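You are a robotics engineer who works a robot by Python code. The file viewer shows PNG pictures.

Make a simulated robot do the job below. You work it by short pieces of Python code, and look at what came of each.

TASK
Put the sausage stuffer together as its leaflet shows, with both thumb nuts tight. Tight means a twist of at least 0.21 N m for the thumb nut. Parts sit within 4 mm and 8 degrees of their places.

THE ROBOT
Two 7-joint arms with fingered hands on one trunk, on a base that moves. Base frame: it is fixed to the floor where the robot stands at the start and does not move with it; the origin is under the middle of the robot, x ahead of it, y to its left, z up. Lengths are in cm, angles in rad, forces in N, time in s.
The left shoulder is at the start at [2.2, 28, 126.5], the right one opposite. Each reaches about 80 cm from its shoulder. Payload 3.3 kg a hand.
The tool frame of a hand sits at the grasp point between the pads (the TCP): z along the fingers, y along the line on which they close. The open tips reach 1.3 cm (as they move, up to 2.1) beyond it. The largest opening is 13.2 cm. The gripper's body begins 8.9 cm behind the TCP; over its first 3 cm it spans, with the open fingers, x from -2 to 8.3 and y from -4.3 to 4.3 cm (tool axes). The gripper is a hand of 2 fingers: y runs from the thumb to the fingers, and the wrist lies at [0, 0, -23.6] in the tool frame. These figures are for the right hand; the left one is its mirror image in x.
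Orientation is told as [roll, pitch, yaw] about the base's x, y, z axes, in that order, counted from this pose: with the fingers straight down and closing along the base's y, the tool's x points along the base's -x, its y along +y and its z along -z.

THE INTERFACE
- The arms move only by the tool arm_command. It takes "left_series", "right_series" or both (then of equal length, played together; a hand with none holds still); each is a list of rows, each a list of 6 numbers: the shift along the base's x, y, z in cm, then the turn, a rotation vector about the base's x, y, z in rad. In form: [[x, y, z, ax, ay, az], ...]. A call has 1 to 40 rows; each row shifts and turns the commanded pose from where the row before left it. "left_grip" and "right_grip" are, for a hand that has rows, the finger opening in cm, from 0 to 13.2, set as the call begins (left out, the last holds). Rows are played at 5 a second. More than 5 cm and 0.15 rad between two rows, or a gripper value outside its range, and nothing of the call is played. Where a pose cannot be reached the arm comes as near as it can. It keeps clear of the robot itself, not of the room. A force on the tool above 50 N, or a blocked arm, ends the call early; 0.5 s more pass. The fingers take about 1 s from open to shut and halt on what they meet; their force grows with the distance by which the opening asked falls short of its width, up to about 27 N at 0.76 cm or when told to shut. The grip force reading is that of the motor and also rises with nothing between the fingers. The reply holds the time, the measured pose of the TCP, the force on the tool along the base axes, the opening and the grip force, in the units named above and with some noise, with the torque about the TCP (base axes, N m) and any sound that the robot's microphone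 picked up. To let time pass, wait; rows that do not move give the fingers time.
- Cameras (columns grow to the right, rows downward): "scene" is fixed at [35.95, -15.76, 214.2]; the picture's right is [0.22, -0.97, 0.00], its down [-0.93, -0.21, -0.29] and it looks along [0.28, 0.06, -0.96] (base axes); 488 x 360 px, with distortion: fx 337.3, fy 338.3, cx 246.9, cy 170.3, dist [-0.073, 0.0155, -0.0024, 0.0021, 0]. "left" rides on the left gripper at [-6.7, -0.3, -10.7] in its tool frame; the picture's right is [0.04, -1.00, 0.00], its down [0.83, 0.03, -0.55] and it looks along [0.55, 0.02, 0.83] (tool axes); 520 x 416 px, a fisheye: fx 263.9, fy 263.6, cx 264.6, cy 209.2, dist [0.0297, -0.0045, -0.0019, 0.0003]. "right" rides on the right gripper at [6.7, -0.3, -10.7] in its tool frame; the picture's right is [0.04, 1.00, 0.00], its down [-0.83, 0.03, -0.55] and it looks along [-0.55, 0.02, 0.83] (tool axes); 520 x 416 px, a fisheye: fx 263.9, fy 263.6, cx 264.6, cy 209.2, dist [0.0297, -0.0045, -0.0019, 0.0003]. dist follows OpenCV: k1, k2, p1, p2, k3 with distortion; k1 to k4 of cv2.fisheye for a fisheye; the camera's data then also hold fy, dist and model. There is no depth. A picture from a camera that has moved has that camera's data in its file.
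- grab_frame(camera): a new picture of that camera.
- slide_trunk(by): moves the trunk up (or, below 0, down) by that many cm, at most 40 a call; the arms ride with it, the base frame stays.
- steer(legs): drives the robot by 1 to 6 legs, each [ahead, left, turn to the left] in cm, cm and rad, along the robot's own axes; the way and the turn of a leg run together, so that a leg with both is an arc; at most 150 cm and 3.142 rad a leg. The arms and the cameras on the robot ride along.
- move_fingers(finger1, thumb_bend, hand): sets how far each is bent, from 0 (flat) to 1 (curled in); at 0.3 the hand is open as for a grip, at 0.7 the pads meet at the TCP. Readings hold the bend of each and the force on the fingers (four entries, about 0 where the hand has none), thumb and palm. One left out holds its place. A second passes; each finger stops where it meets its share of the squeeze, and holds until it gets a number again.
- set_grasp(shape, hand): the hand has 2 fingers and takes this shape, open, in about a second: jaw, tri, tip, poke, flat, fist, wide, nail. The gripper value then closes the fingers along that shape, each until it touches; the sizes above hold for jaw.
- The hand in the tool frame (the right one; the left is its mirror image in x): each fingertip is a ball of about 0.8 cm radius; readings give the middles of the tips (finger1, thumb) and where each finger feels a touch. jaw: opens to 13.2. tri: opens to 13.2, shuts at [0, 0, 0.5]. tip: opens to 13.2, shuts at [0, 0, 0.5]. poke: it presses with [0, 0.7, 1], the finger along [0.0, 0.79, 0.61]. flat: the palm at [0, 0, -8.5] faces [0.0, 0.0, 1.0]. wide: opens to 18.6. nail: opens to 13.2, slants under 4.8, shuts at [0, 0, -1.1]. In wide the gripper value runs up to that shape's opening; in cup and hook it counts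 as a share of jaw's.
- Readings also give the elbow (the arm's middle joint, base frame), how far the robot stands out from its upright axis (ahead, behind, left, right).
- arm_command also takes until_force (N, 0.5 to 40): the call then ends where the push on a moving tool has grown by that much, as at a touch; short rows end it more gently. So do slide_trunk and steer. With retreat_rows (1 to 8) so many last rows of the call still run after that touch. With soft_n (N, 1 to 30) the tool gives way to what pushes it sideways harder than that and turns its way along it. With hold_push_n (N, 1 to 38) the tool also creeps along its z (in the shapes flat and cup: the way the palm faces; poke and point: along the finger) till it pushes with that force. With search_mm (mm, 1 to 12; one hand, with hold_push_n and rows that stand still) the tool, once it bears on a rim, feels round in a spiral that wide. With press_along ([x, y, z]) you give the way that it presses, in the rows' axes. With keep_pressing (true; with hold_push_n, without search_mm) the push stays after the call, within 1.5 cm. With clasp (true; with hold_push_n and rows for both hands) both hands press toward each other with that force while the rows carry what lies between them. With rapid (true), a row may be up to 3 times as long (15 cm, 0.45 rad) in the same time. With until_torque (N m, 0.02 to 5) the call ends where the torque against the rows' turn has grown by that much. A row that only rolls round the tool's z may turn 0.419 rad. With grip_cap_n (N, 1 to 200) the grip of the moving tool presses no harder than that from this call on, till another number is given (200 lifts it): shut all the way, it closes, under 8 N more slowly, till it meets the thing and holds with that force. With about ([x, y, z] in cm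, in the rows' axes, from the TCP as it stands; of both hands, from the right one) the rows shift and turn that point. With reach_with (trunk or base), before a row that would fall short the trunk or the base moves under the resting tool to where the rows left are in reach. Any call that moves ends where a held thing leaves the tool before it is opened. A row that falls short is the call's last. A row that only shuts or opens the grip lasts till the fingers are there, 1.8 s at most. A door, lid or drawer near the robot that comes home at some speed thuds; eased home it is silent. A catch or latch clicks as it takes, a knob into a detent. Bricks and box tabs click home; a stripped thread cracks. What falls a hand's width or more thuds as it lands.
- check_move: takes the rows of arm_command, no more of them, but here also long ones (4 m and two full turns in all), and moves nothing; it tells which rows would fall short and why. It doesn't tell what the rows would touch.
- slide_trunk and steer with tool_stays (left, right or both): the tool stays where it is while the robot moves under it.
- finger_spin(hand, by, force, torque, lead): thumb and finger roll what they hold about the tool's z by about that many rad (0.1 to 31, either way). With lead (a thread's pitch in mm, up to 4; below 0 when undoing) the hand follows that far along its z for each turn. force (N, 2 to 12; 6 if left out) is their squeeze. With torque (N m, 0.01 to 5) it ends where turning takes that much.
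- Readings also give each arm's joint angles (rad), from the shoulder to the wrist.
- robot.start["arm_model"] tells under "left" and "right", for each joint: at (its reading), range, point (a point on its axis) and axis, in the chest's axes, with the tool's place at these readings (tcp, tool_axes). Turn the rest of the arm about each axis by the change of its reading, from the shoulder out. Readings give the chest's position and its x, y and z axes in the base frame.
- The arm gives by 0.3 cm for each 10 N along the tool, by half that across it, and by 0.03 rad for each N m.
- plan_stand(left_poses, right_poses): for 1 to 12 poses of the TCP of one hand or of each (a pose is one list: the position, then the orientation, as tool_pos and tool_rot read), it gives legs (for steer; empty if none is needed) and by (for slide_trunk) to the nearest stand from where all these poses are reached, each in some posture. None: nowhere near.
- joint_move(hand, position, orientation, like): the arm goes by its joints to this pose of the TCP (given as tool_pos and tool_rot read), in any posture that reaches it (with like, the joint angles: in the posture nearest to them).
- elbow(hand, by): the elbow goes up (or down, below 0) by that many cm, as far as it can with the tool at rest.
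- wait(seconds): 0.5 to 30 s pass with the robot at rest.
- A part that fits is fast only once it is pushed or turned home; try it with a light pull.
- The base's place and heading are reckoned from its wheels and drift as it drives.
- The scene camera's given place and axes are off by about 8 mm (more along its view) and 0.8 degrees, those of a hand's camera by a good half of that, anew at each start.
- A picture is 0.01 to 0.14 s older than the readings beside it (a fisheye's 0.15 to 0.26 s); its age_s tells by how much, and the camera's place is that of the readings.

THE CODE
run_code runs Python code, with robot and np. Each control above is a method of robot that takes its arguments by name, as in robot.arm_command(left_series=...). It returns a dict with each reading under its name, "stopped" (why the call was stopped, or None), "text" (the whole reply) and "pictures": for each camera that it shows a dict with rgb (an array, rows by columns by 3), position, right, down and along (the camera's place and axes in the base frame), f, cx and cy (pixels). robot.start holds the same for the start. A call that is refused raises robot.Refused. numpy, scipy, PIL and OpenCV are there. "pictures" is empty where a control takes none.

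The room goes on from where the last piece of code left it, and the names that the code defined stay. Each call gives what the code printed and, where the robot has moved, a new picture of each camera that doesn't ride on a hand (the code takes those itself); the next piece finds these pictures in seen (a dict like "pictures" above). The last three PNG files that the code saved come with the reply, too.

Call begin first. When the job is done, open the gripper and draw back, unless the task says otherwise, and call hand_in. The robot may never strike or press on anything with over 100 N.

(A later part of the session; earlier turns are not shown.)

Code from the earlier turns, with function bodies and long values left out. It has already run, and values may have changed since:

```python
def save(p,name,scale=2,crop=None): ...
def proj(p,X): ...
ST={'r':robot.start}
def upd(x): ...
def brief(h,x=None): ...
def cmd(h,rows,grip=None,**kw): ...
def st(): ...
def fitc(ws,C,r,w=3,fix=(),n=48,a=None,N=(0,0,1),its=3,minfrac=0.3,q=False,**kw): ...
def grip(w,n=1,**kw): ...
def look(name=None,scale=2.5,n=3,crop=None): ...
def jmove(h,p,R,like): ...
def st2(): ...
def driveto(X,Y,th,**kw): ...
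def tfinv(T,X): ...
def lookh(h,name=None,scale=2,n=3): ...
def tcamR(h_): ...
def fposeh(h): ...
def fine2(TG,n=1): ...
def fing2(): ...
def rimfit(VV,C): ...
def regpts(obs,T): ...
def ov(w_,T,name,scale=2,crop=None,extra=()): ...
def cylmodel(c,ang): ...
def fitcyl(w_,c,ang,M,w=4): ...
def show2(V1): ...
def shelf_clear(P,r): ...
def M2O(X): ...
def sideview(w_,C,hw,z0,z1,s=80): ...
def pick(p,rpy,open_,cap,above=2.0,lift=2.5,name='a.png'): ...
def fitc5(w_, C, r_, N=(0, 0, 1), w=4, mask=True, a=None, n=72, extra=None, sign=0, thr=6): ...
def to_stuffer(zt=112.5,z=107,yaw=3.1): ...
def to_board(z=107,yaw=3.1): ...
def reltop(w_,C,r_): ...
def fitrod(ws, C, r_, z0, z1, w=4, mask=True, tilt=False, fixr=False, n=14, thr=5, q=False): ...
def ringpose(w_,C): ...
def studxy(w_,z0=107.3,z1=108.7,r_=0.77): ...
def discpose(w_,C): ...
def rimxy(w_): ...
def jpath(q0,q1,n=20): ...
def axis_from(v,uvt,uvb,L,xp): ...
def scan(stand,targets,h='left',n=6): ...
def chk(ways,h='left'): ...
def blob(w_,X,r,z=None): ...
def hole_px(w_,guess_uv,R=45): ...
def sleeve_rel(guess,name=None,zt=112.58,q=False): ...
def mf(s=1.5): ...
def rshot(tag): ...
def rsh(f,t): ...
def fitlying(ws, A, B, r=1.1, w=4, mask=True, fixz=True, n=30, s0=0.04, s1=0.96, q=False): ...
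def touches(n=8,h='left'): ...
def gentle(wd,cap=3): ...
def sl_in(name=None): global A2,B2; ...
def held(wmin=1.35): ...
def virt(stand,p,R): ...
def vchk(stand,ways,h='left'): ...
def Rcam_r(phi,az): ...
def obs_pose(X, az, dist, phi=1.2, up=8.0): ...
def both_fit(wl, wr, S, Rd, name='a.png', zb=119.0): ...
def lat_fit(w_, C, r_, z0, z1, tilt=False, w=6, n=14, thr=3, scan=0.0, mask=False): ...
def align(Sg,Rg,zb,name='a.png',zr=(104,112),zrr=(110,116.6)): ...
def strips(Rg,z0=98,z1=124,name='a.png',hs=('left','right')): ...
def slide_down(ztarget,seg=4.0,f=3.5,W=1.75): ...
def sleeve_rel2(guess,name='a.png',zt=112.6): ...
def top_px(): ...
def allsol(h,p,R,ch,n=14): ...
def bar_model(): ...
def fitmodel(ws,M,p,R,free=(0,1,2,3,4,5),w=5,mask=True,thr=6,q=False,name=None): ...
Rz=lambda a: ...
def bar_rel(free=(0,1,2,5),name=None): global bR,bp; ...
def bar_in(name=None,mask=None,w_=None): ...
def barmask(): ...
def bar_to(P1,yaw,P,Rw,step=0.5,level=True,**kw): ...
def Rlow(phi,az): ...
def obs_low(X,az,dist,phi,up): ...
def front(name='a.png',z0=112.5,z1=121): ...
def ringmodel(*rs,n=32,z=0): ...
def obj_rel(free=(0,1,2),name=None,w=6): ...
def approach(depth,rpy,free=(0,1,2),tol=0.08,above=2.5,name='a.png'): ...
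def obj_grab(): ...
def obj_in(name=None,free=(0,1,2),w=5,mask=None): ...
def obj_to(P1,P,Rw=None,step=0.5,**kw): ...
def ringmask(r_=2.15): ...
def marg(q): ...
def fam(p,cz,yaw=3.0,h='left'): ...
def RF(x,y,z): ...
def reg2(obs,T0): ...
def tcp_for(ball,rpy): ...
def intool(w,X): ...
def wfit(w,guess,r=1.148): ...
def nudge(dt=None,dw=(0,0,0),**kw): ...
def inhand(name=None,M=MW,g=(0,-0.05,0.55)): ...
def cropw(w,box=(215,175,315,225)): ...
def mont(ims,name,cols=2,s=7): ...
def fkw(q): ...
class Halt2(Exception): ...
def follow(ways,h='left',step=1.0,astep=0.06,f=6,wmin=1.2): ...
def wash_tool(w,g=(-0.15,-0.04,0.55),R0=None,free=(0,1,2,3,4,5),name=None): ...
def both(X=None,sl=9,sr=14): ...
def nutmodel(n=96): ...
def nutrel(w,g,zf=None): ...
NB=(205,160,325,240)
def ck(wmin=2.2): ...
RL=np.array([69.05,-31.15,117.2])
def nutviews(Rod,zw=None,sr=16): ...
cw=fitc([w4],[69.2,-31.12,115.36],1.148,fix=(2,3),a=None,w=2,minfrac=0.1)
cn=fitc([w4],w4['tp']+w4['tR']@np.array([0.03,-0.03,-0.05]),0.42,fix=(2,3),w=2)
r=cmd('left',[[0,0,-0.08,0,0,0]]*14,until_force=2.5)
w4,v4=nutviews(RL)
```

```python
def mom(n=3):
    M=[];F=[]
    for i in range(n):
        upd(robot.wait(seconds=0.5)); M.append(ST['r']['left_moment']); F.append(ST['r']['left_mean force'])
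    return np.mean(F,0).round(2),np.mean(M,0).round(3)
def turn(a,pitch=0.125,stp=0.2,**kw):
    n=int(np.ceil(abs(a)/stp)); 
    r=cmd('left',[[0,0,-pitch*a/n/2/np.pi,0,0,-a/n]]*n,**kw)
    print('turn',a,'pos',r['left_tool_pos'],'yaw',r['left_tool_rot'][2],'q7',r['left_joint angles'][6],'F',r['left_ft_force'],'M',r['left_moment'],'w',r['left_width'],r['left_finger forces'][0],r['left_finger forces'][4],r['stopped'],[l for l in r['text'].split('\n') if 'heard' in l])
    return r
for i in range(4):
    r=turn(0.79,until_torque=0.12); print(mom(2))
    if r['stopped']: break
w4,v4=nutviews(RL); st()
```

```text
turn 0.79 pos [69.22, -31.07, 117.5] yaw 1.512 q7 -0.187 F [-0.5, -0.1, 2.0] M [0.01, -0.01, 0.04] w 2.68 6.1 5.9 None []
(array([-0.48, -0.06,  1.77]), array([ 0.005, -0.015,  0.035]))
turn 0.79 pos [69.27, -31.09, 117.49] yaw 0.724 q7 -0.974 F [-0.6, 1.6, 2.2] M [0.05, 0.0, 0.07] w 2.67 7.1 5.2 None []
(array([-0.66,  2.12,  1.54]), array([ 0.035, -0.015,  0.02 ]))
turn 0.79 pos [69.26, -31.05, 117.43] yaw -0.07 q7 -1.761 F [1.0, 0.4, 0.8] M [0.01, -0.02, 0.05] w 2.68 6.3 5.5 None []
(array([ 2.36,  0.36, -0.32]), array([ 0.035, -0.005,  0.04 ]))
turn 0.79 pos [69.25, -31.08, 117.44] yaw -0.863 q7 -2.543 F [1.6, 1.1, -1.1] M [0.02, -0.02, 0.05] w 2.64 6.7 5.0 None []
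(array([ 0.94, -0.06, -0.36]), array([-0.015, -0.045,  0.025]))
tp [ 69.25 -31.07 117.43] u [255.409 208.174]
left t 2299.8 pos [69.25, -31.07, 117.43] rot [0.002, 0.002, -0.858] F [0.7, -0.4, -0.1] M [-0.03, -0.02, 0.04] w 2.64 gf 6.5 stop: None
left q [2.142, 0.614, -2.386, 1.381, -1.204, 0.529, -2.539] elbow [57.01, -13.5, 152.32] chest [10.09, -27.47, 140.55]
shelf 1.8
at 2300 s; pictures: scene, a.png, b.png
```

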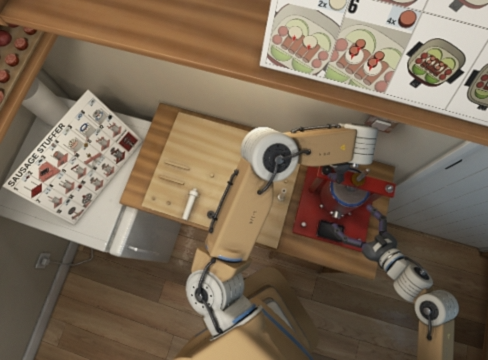

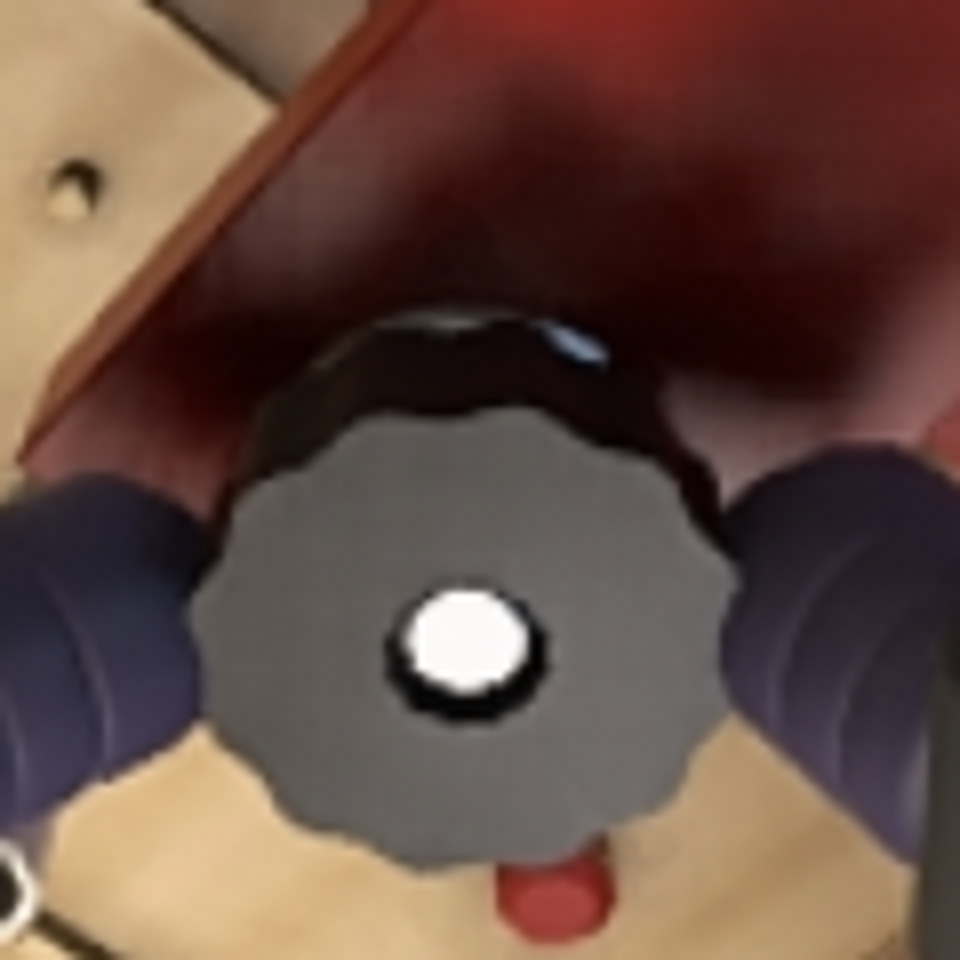

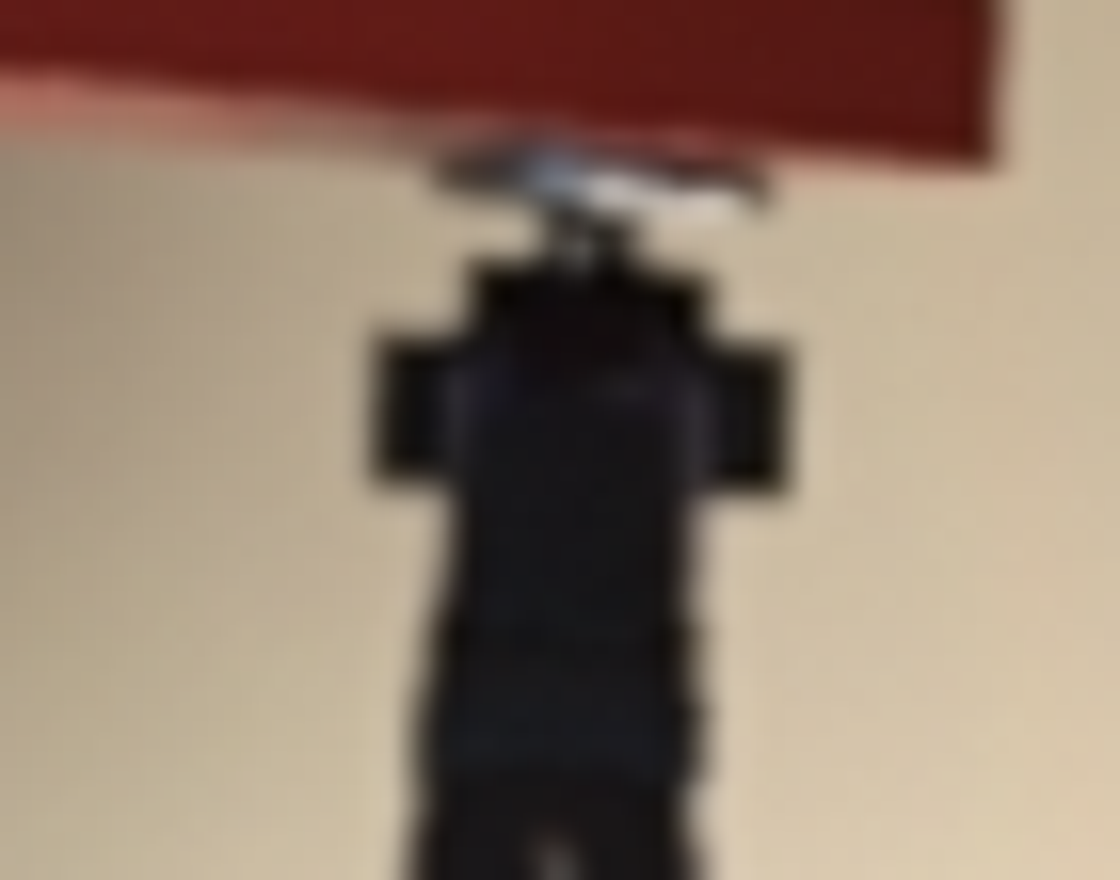

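```python
def back(a):
    n=int(np.ceil(abs(a)/0.4)); r=cmd('left',[[0,0,0,0,0,a/n]]*n,until_force=5)
    if r['stopped']: brief('left'); raise Halt2(r['stopped'])
def regrip(cap=10):
    grip(3.2,2,grip_cap_n=cap); grip(0,5,grip_cap_n=cap)
    F,M=mom(1); r=ST['r']; print('regrip w',r['left_width'],r['left_finger forces'],'F',F,'M',M,r.get('left_touch'))
def rv(Rod):
    v=lookh('right',None); u=np.array(proj(v,Rod)).reshape(2); u=np.round(u).astype(int)
    return np.array(v['rgb'])[u[1]-22:u[1]+18,u[0]-25:u[0]+25]
LR=[];LL=[]
for k in range(2):
    grip(3.9,3); back(5.236); LR.append(rv(RL)); regrip(10); LL.append(cropw(look(None),NB))
    r=turn(5.236,until_torque=0.09); LL.append(cropw(look(None),NB)); LR.append(rv(RL))
    if r['stopped']: break
mont(LL,'a.png',s=5); mont(LR,'b.png',s=12)
```

```text
regrip w 2.46 [8.9, 0.0, 0.1, 0.1, 9.7, 0.1] F [-1.34  0.71 -0.11] M [0.01 0.04 0.01] [[-0.02, 1.49, 0.46], [0.02, -1.39, 0.6]]
turn 5.236 pos [69.18, -31.07, 117.43] yaw -0.861 q7 -2.527 F [-0.6, -2.0, 0.2] M [-0.05, 0.02, 0.03] w 2.35 8.5 10.3 None []
regrip w 2.46 [9.6, 0.0, 0.0, 0.1, 8.5, 0.0] F [ 0.86 -0.68 -0.04] M [ 0.02  0.   -0.02] [[-0.04, 1.49, 0.54], [0.0, -1.39, 0.35]]
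turn 5.236 pos [69.24, -31.04, 117.45] yaw -0.858 q7 -2.536 F [-0.2, -0.5, -0.5] M [-0.01, 0.02, 0.03] w 2.51 9.0 9.8 None []
at 2332 s; pictures: scene, a.png, b.png
```

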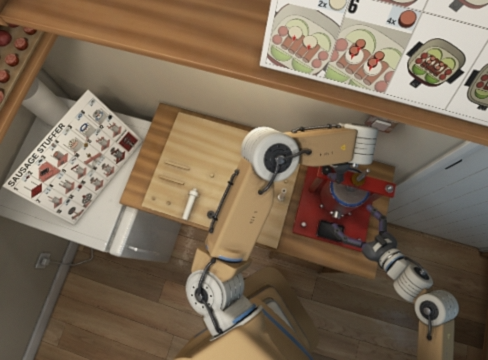

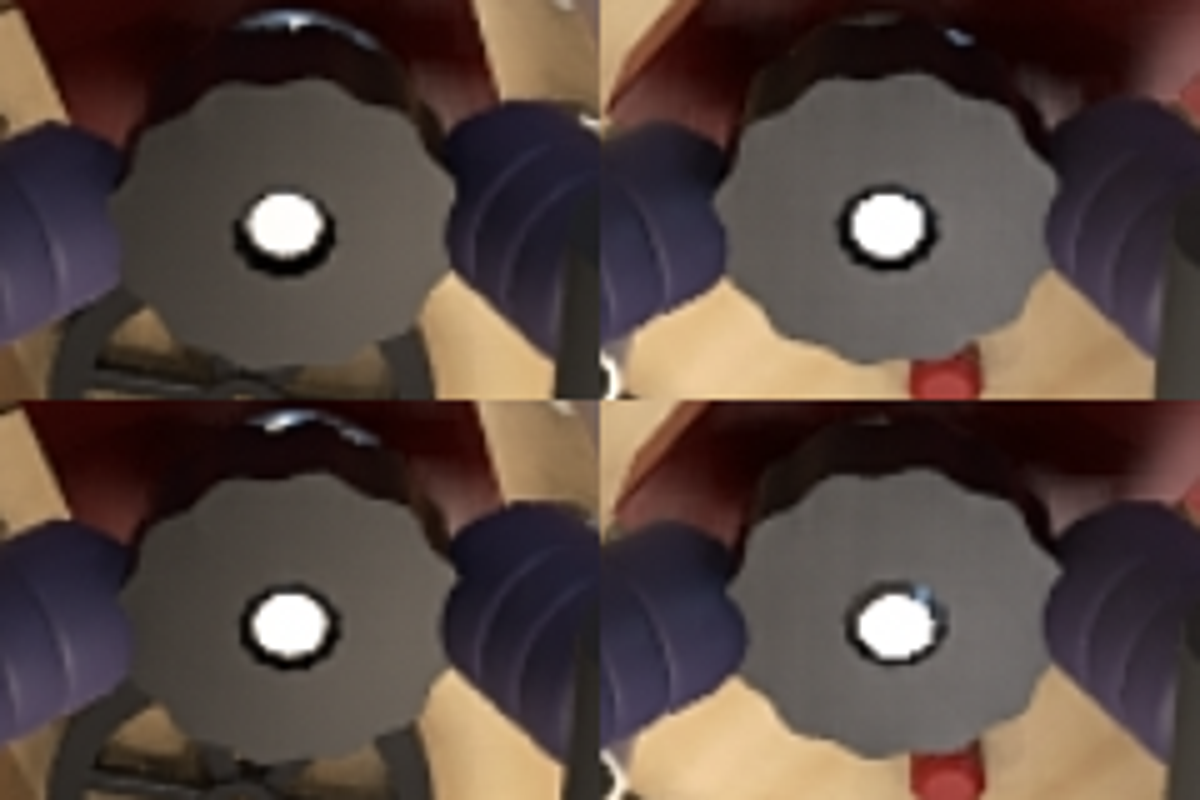

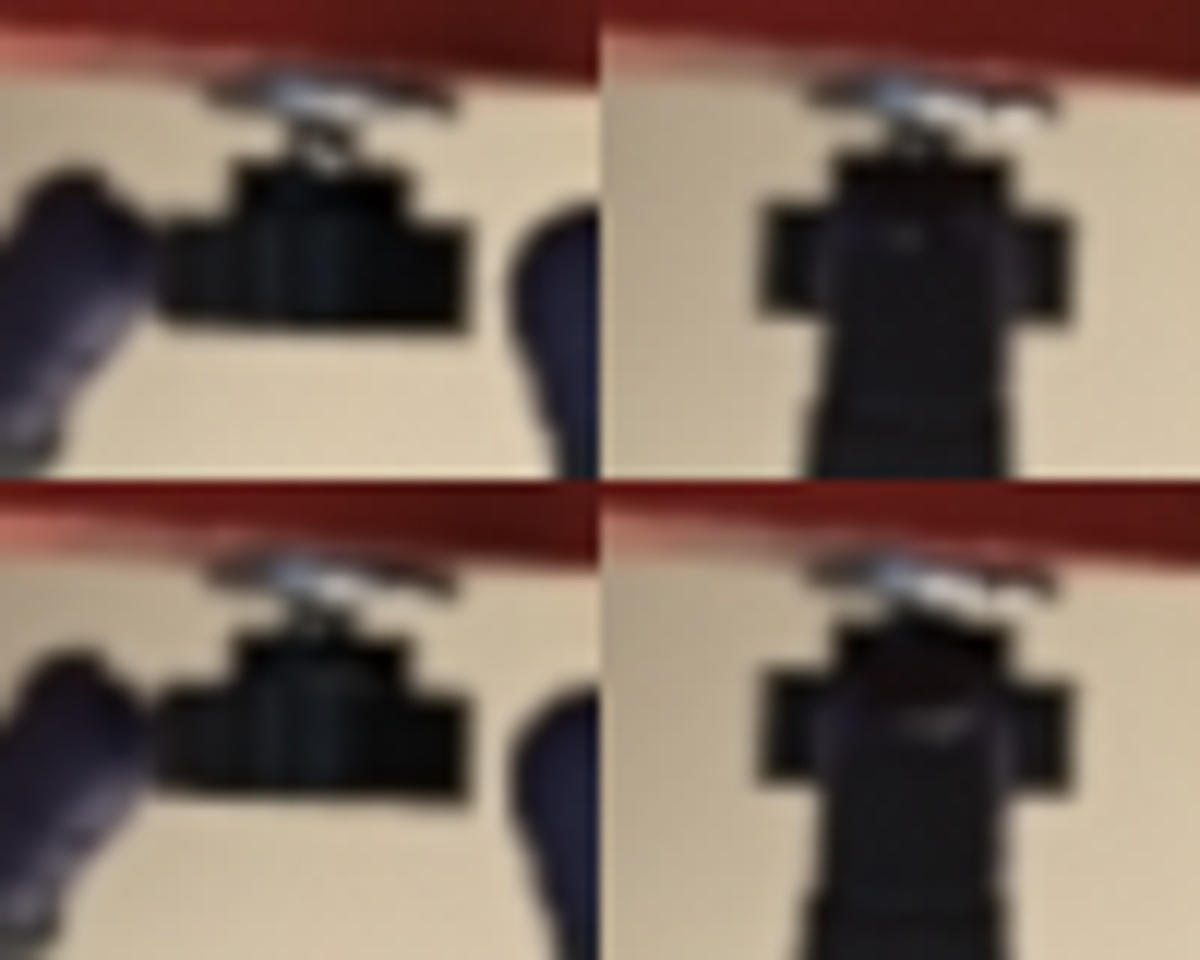

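```python
def turn(a,pitch=0.125,stp=0.2,**kw):
    n=int(np.ceil(abs(a)/stp)); zs=np.round(-pitch*a/2/np.pi*np.arange(n+1)/n,2); dz=np.diff(zs)
    r=cmd('left',[[0,0,float(z),0,0,-a/n] for z in dz],**kw)
    print('turn',a,'pos',r['left_tool_pos'],'yaw',r['left_tool_rot'][2],'q7',r['left_joint angles'][6],'F',r['left_ft_force'],'M',r['left_moment'],'w',r['left_width'],r['left_finger forces'][0],r['left_finger forces'][4],r['stopped'],[l for l in r['text'].split('\n') if 'heard' in l])
    return r
LR=[];LL=[]
for k in range(3):
    grip(3.9,3)
    if k==0: nudge(None,[0,0,-0.3],until_force=3)
    back(5.236+0.17-0.5236 if k==0 else 4.712+0.05); LR.append(rv(RL)); regrip(10); LL.append(cropw(look(None),NB))
    r=turn(4.712+0.1,until_torque=0.08); LL.append(cropw(look(None),NB)); LR.append(rv(RL))
    if r['stopped']: break
print(mom(3))
mont(LL,'a.png',s=4); mont(LR,'b.png',s=9)
```

```text
regrip w 2.48 [8.9, 0.0, 0.0, 0.1, 9.2, 0.1] F [-0.26  0.17  0.01] M [ 0.    0.   -0.03] [[0.08, 1.55, 0.55], [-0.1, -1.4, 0.45]]
turn 4.811999999999999 pos [69.19, -31.12, 117.07] yaw -0.787 q7 -2.452 F [-0.1, 0.0, -1.0] M [0.02, -0.03, 0.01] w 2.38 9.3 9.5 None []
regrip w 2.44 [8.5, 0.1, 0.1, 0.0, 10.1, 0.0] F [-1.24  1.12  0.19] M [ 0.02 -0.02 -0.03] [[0.1, 1.51, 0.57], [-0.01, -1.4, 0.44]]
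turn 4.811999999999999 pos [69.11, -31.23, 116.96] yaw -0.841 q7 -2.519 F [1.0, -1.7, -0.8] M [-0.02, -0.03, 0.04] w 2.39 9.2 9.9 None []
regrip w 2.52 [8.8, 0.0, 0.0, 0.0, 9.4, 0.0] F [-0.58  0.52  0.03] M [-0.01 -0.02 -0.06] [[-0.06, 1.62, 0.56], [-0.11, -1.42, 0.53]]
turn 4.811999999999999 pos [69.28, -31.16, 117.02] yaw 1.996 q7 0.305 F [0.9, 0.1, 0.2] M [0.04, -0.03, 0.06] w 2.52 8.8 9.8 stopped in row 11 (left hand): the torque grew by the amount asked; the commanded pose is now the measured one []
(array([ 0.67, -0.41,  0.18]), array([-0.013, -0.003,  0.023]))
at 2377 s; pictures: scene, a.png, b.png
```

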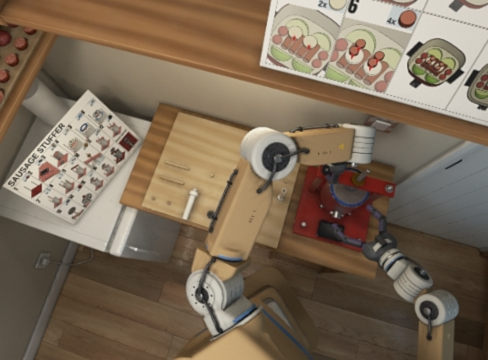

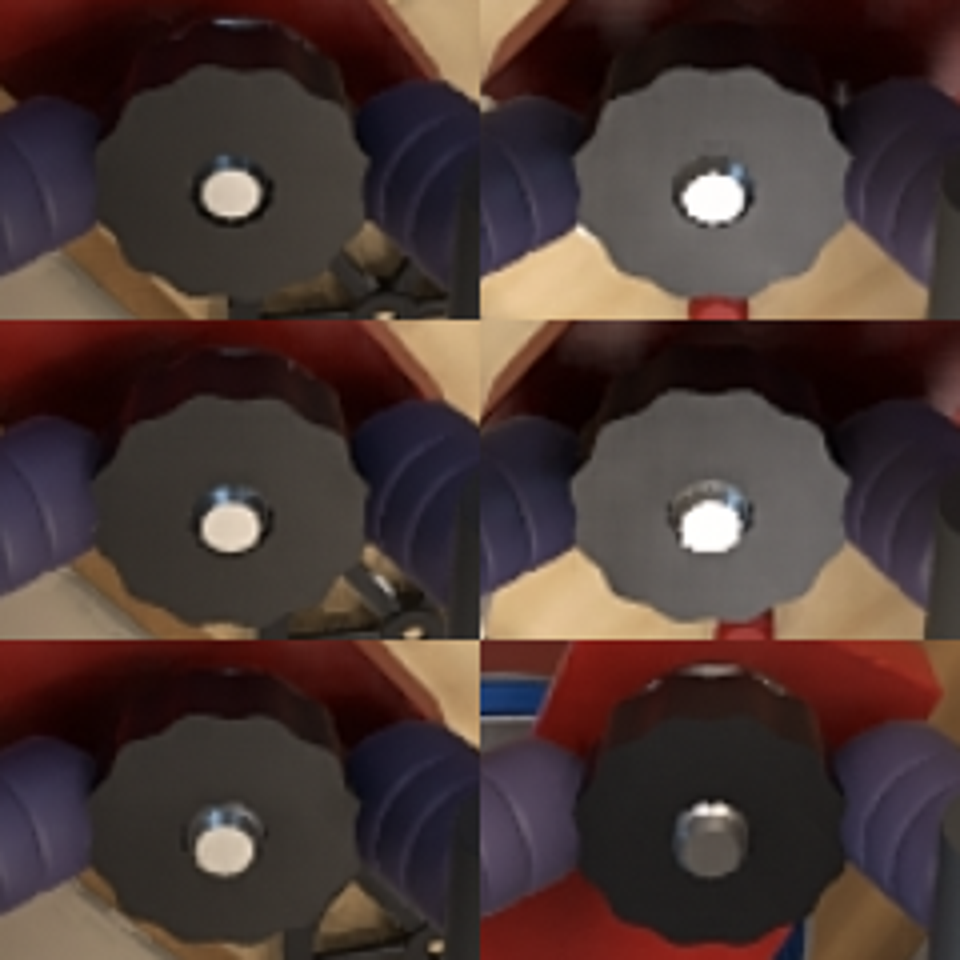

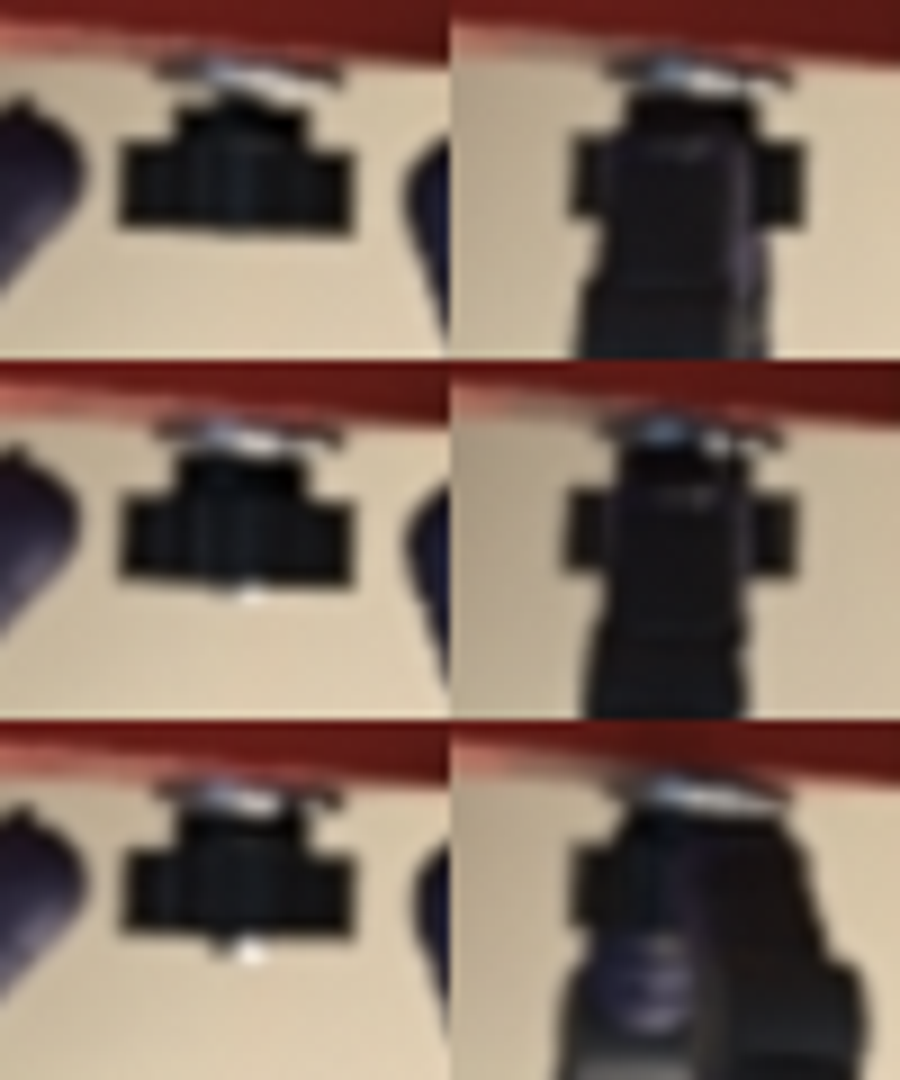

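```python
def tq(n=4):
    F,M=mom(n); return F,M[2]
grip(0,3,grip_cap_n=14); grip(0,3,grip_cap_n=20)
print(ST['r']['left_finger forces'],tq(2))
for i in range(9):
    r=turn(0.25,stp=0.05,until_torque=0.14); F,T=tq(3); print('   ',F,T)
    if T>0.10 or r['stopped']: break
w4,v4=nutviews(RL)
```

```text
[17.0, 0.0, 0.0, 0.1, 19.0, 0.1] (array([ 2.35,  0.4 , -0.15]), np.float64(0.03))
turn 0.25 pos [69.31, -31.16, 117.0] yaw 1.751 q7 0.063 F [3.6, 1.4, 0.7] M [0.01, -0.07, 0.17] w 2.4 17.0 20.0 None []
    [ 3.3   0.43 -0.01] 0.167
tp [ 69.31 -31.16 117.  ] u [255.534 208.203]
at 2384 s; pictures: scene, a.png, b.png
```

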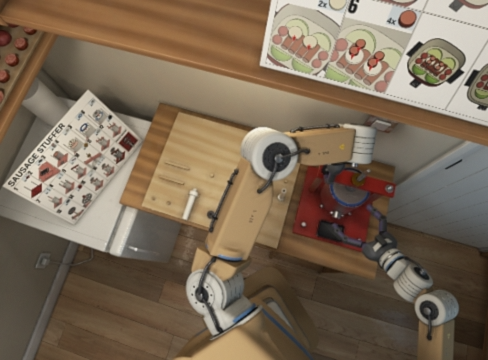

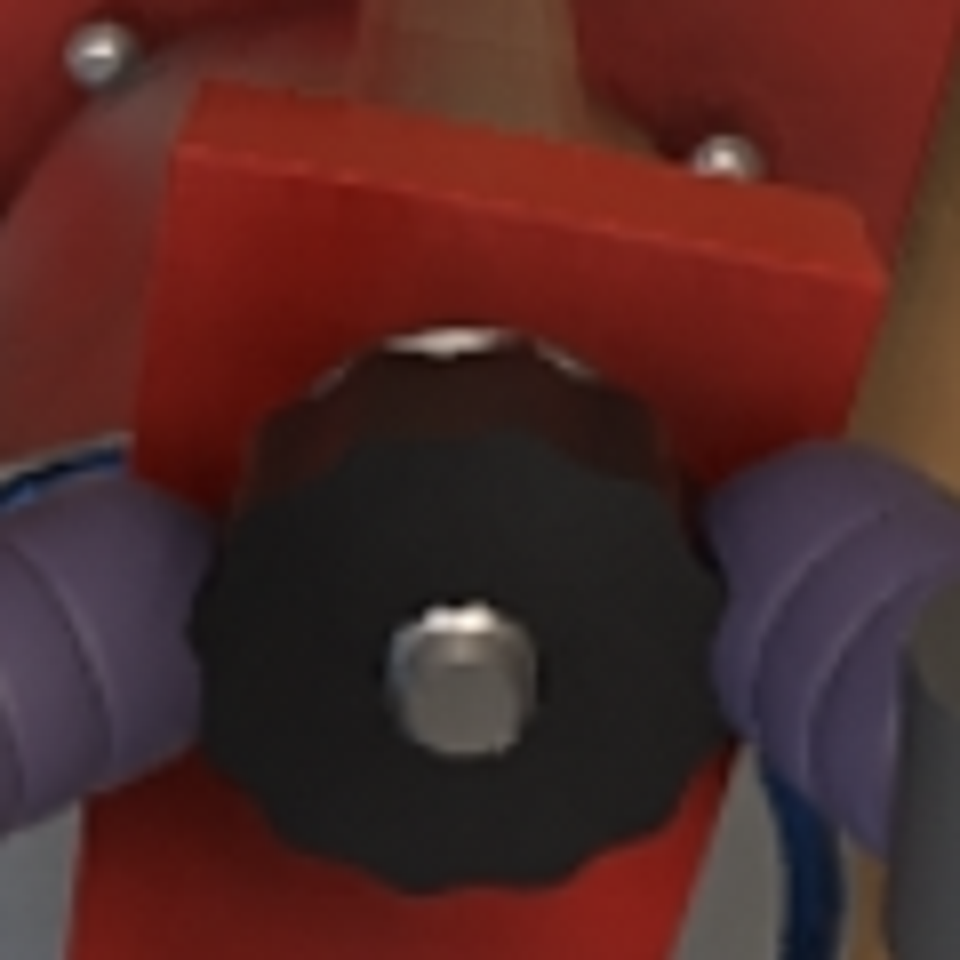

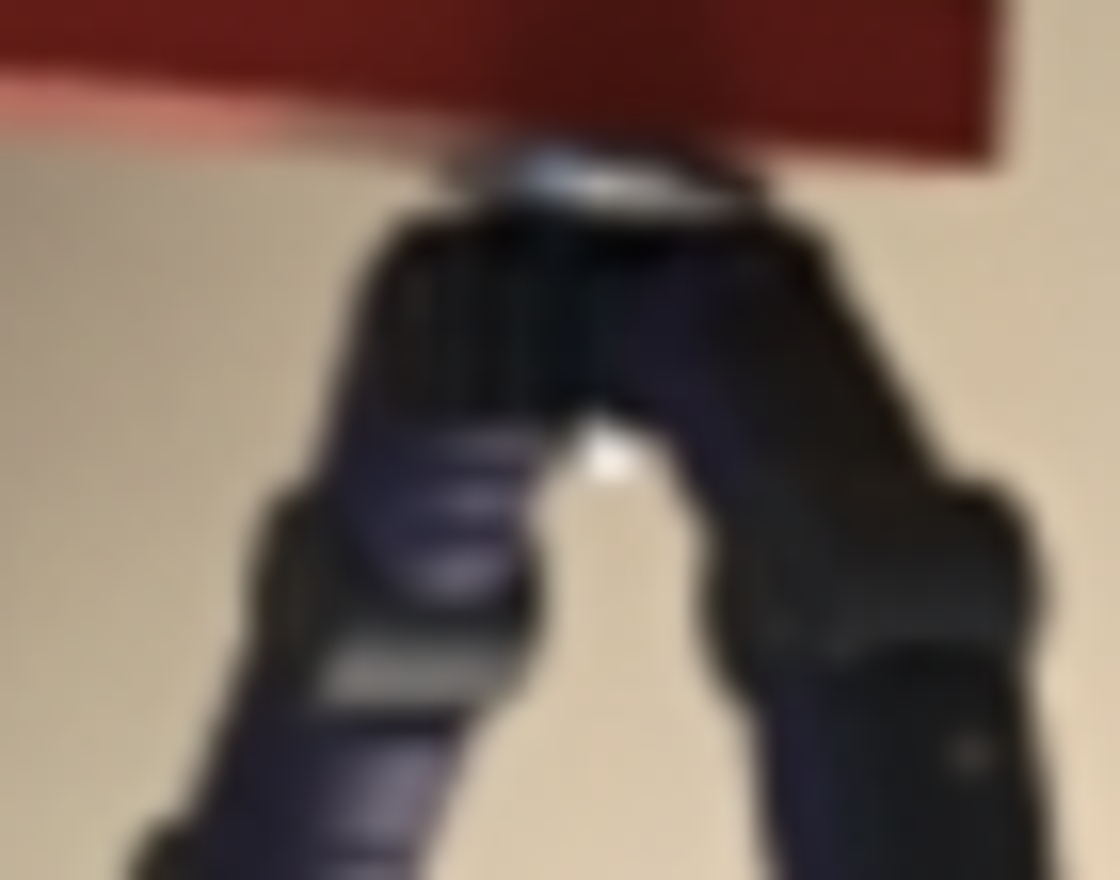

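```python
nudge(None,[0.07,0.01,0])
grip(0,3,grip_cap_n=27)
print(ST['r']['left_finger forces'],tq(3))
LL=[cropw(look(None),NB)]
for i in range(8):
    r=turn(0.06,stp=0.02); F,T=tq(4); print('   ',F,T)
    LL.append(cropw(look(None),NB))
    if T>0.29 or r['stopped']: break
mont(LL,'a.png',cols=3,s=4)
```

```text
[23.3, 0.0, 0.0, 0.0, 26.9, 0.0] (array([ 3.47,  0.43, -0.01]), np.float64(0.15))
turn 0.06 pos [69.33, -31.16, 116.98] yaw 1.695 q7 0.007 F [2.1, 1.4, -0.9] M [0.0, -0.07, 0.15] w 2.41 24.4 26.9 None []
    [ 2.54  0.62 -0.04] 0.175
turn 0.06 pos [69.32, -31.09, 116.95] yaw 1.633 q7 -0.056 F [0.0, -0.5, 0.0] M [0.0, 0.0, 0.18] w 2.41 25.8 25.3 None []
    [-0.49 -0.5  -0.12] 0.155
turn 0.06 pos [69.33, -31.08, 116.95] yaw 1.576 q7 -0.127 F [-0.9, -1.4, 0.7] M [0.03, -0.03, 0.17] w 2.44 26.4 25.2 None []
    [-1.14 -1.33  0.09] 0.178
turn 0.06 pos [69.3, -31.08, 116.95] yaw 1.517 q7 -0.178 F [3.1, -1.7, -0.2] M [0.02, -0.06, 0.19] w 2.44 24.7 27.5 None []
    [ 3.12 -2.3  -0.  ] 0.205
turn 0.06 pos [69.31, -31.1, 116.94] yaw 1.456 q7 -0.237 F [2.1, 0.1, -1.0] M [-0.02, -0.01, 0.18] w 2.44 24.9 27.3 None []
    [ 2.56 -0.11  0.11] 0.198
turn 0.06 pos [69.31, -31.11, 116.95] yaw 1.395 q7 -0.29 F [2.4, 0.3, 0.1] M [-0.02, 0.0, 0.23] w 2.44 24.9 27.3 None []
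    [2.92 0.01 0.03] 0.198
turn 0.06 pos [69.32, -31.09, 116.96] yaw 1.333 q7 -0.351 F [1.9, -1.9, 0.0] M [-0.03, 0.02, 0.24] w 2.44 25.2 27.3 None []
    [ 1.04 -2.4   0.11] 0.225
turn 0.06 pos [69.32, -31.09, 116.96] yaw 1.277 q7 -0.398 F [1.7, -2.5, 0.2] M [0.01, -0.02, 0.29] w 2.44 25.1 27.6 None []
    [ 2.26 -2.28 -0.07] 0.26
at 2415 s; pictures: scene, a.png
```

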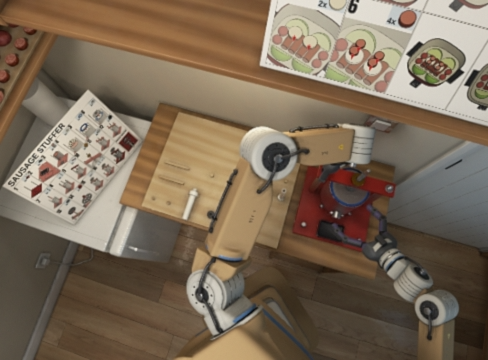

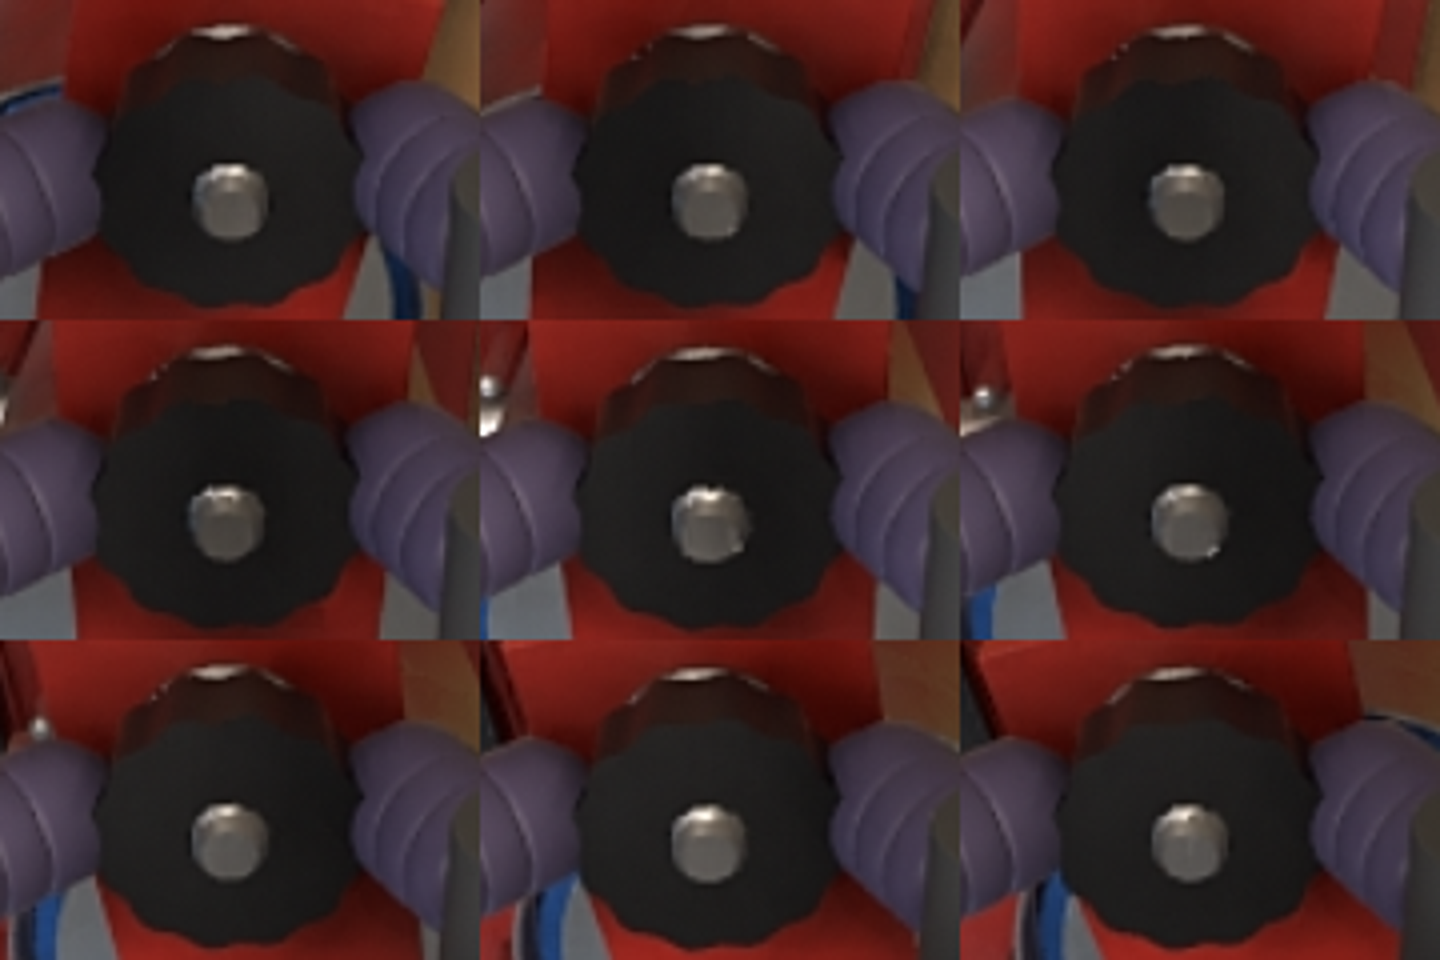

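```python
LL=[]
for i in range(8):
    r=turn(0.07,stp=0.02); F,T=tq(5); print('   ',F,T)
    LL.append(cropw(look(None),NB))
    if T>0.315 or r['stopped']: break
mont(LL,'a.png',cols=3,s=4)
```

```text
turn 0.07 pos [69.33, -31.1, 116.95] yaw 1.211 q7 -0.492 F [1.7, -1.8, 0.1] M [-0.02, -0.01, 0.22] w 2.44 25.4 27.6 None []
    [ 2.24 -0.72  0.17] 0.268
turn 0.07 pos [69.33, -31.11, 116.98] yaw 1.138 q7 -0.552 F [1.9, -1.2, -0.1] M [-0.04, 0.0, 0.3] w 2.44 25.1 27.6 None []
    [ 2.32 -1.97 -0.66] 0.274
turn 0.07 pos [69.33, -31.11, 116.98] yaw 1.069 q7 -0.623 F [1.5, -2.6, -0.2] M [-0.04, -0.01, 0.28] w 2.44 25.4 27.6 None []
    [ 2.28 -1.79 -0.08] 0.29
turn 0.07 pos [69.33, -31.12, 116.98] yaw 0.999 q7 -0.681 F [1.9, -1.3, -0.3] M [0.0, 0.02, 0.28] w 2.44 25.3 28.4 None []
    [ 2.84 -2.27  0.1 ] 0.298
turn 0.07 pos [69.33, -31.13, 116.99] yaw 0.92 q7 -0.757 F [3.3, -1.1, 0.3] M [-0.01, 0.01, 0.34] w 2.44 25.4 28.5 None []
    [ 2.95 -0.75 -0.18] 0.314
turn 0.07 pos [69.41, -31.12, 116.95] yaw 0.856 q7 -0.84 F [1.6, -1.1, 0.1] M [0.0, 0.0, 0.32] w 2.44 26.7 28.2 None []
    [-0.31 -0.93  0.12] 0.312
turn 0.07 pos [69.42, -31.12, 116.93] yaw 0.79 q7 -0.904 F [1.2, -2.0, 0.6] M [-0.01, 0.02, 0.35] w 2.44 26.9 28.9 None []
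    [ 0.99 -2.49 -0.05] 0.338
at 2444 s; pictures: scene, a.png
```

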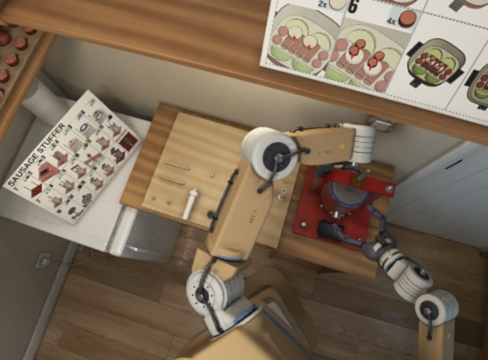

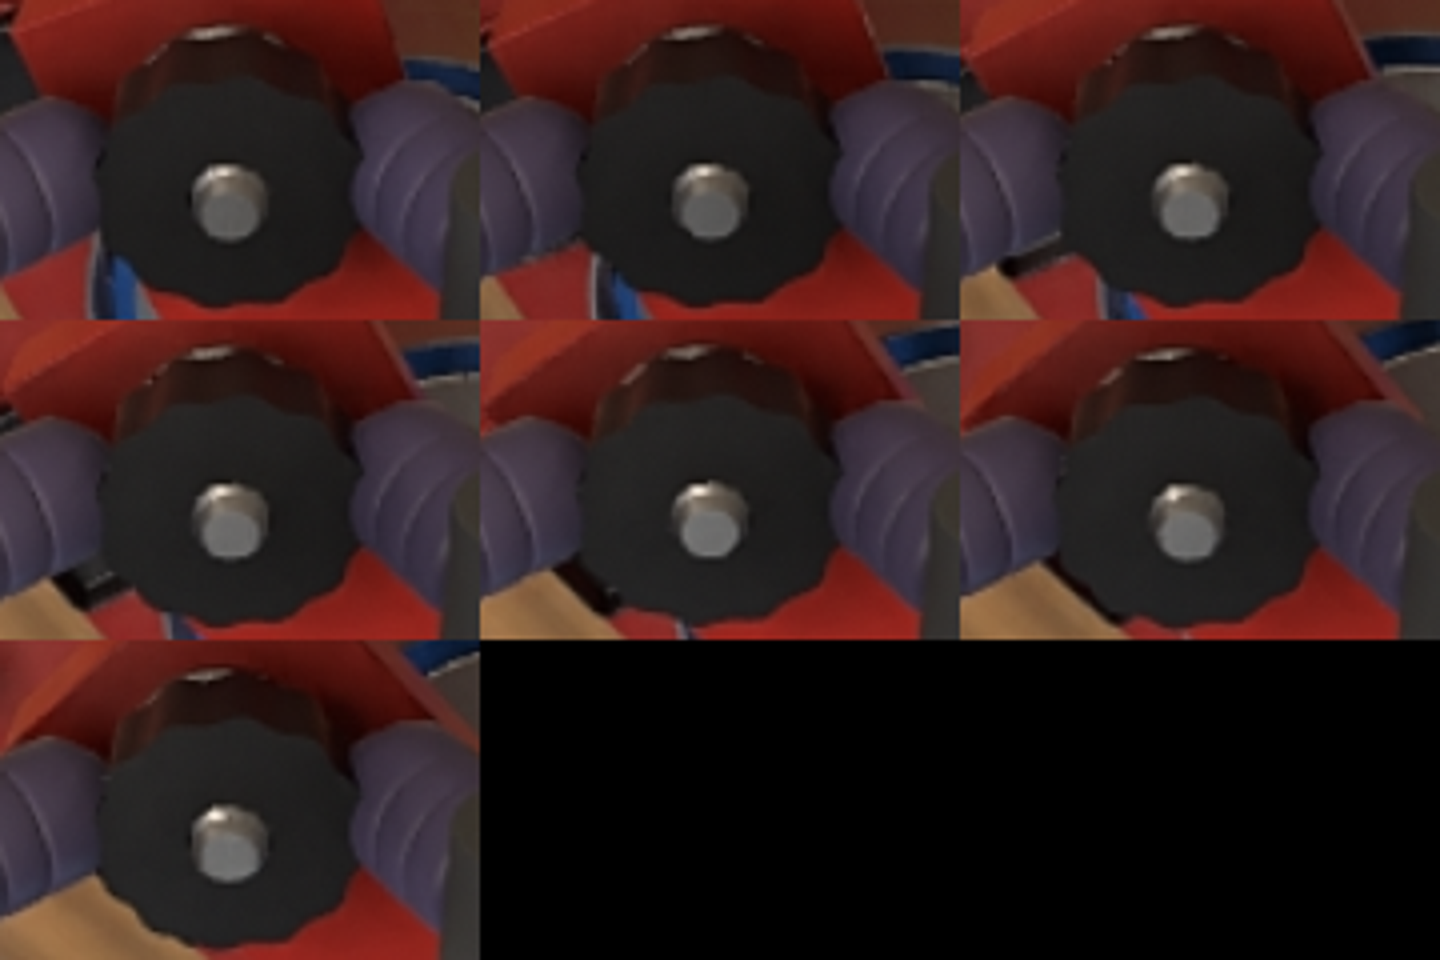

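```python
grip(0,2,grip_cap_n=12); grip(3.9,4,grip_cap_n=7)
print(tq(5))
cmd('left',[[0,0,0.5,0,0,0]]*5,until_force=4)
v=lookh('right','a.png',2); u=np.array(proj(v,RL)).reshape(2); save(v,'b.png',16,crop=(int(u[0]-35),int(u[1]-25),int(u[0]+35),int(u[1]+30)))
st2()
```

```text
(array([-0.05, -0.11,  0.04]), np.float64(0.002))
left t 2451.4 pos [69.22, -31.01, 119.49] rot [0.006, 0.005, 0.784] F [0.4, -0.3, 0.5] M [-0.02, 0.01, 0.04] w 3.79 gf 0.1 stop: None
left q [2.169, 0.607, -2.372, 1.347, -1.26, 0.564, -0.944] elbow [56.49, -13.65, 153.11] chest [9.99, -27.55, 140.59]
right t 2451.4 pos [56.83, -40.89, 117.01] rot [-0.008, -0.999, 0.708] F [-0.8, 1.1, 0.4] M [0.0, 0.05, 0.02] w 10.03 gf 0.1 stop: None
right q [1.203, -0.272, -1.094, 0.862, -0.867, -0.084, -0.731] elbow [16.68, -59.68, 132.32] chest [9.99, -27.55, 140.59]
at 2451 s; pictures: scene, a.png, b.png
```

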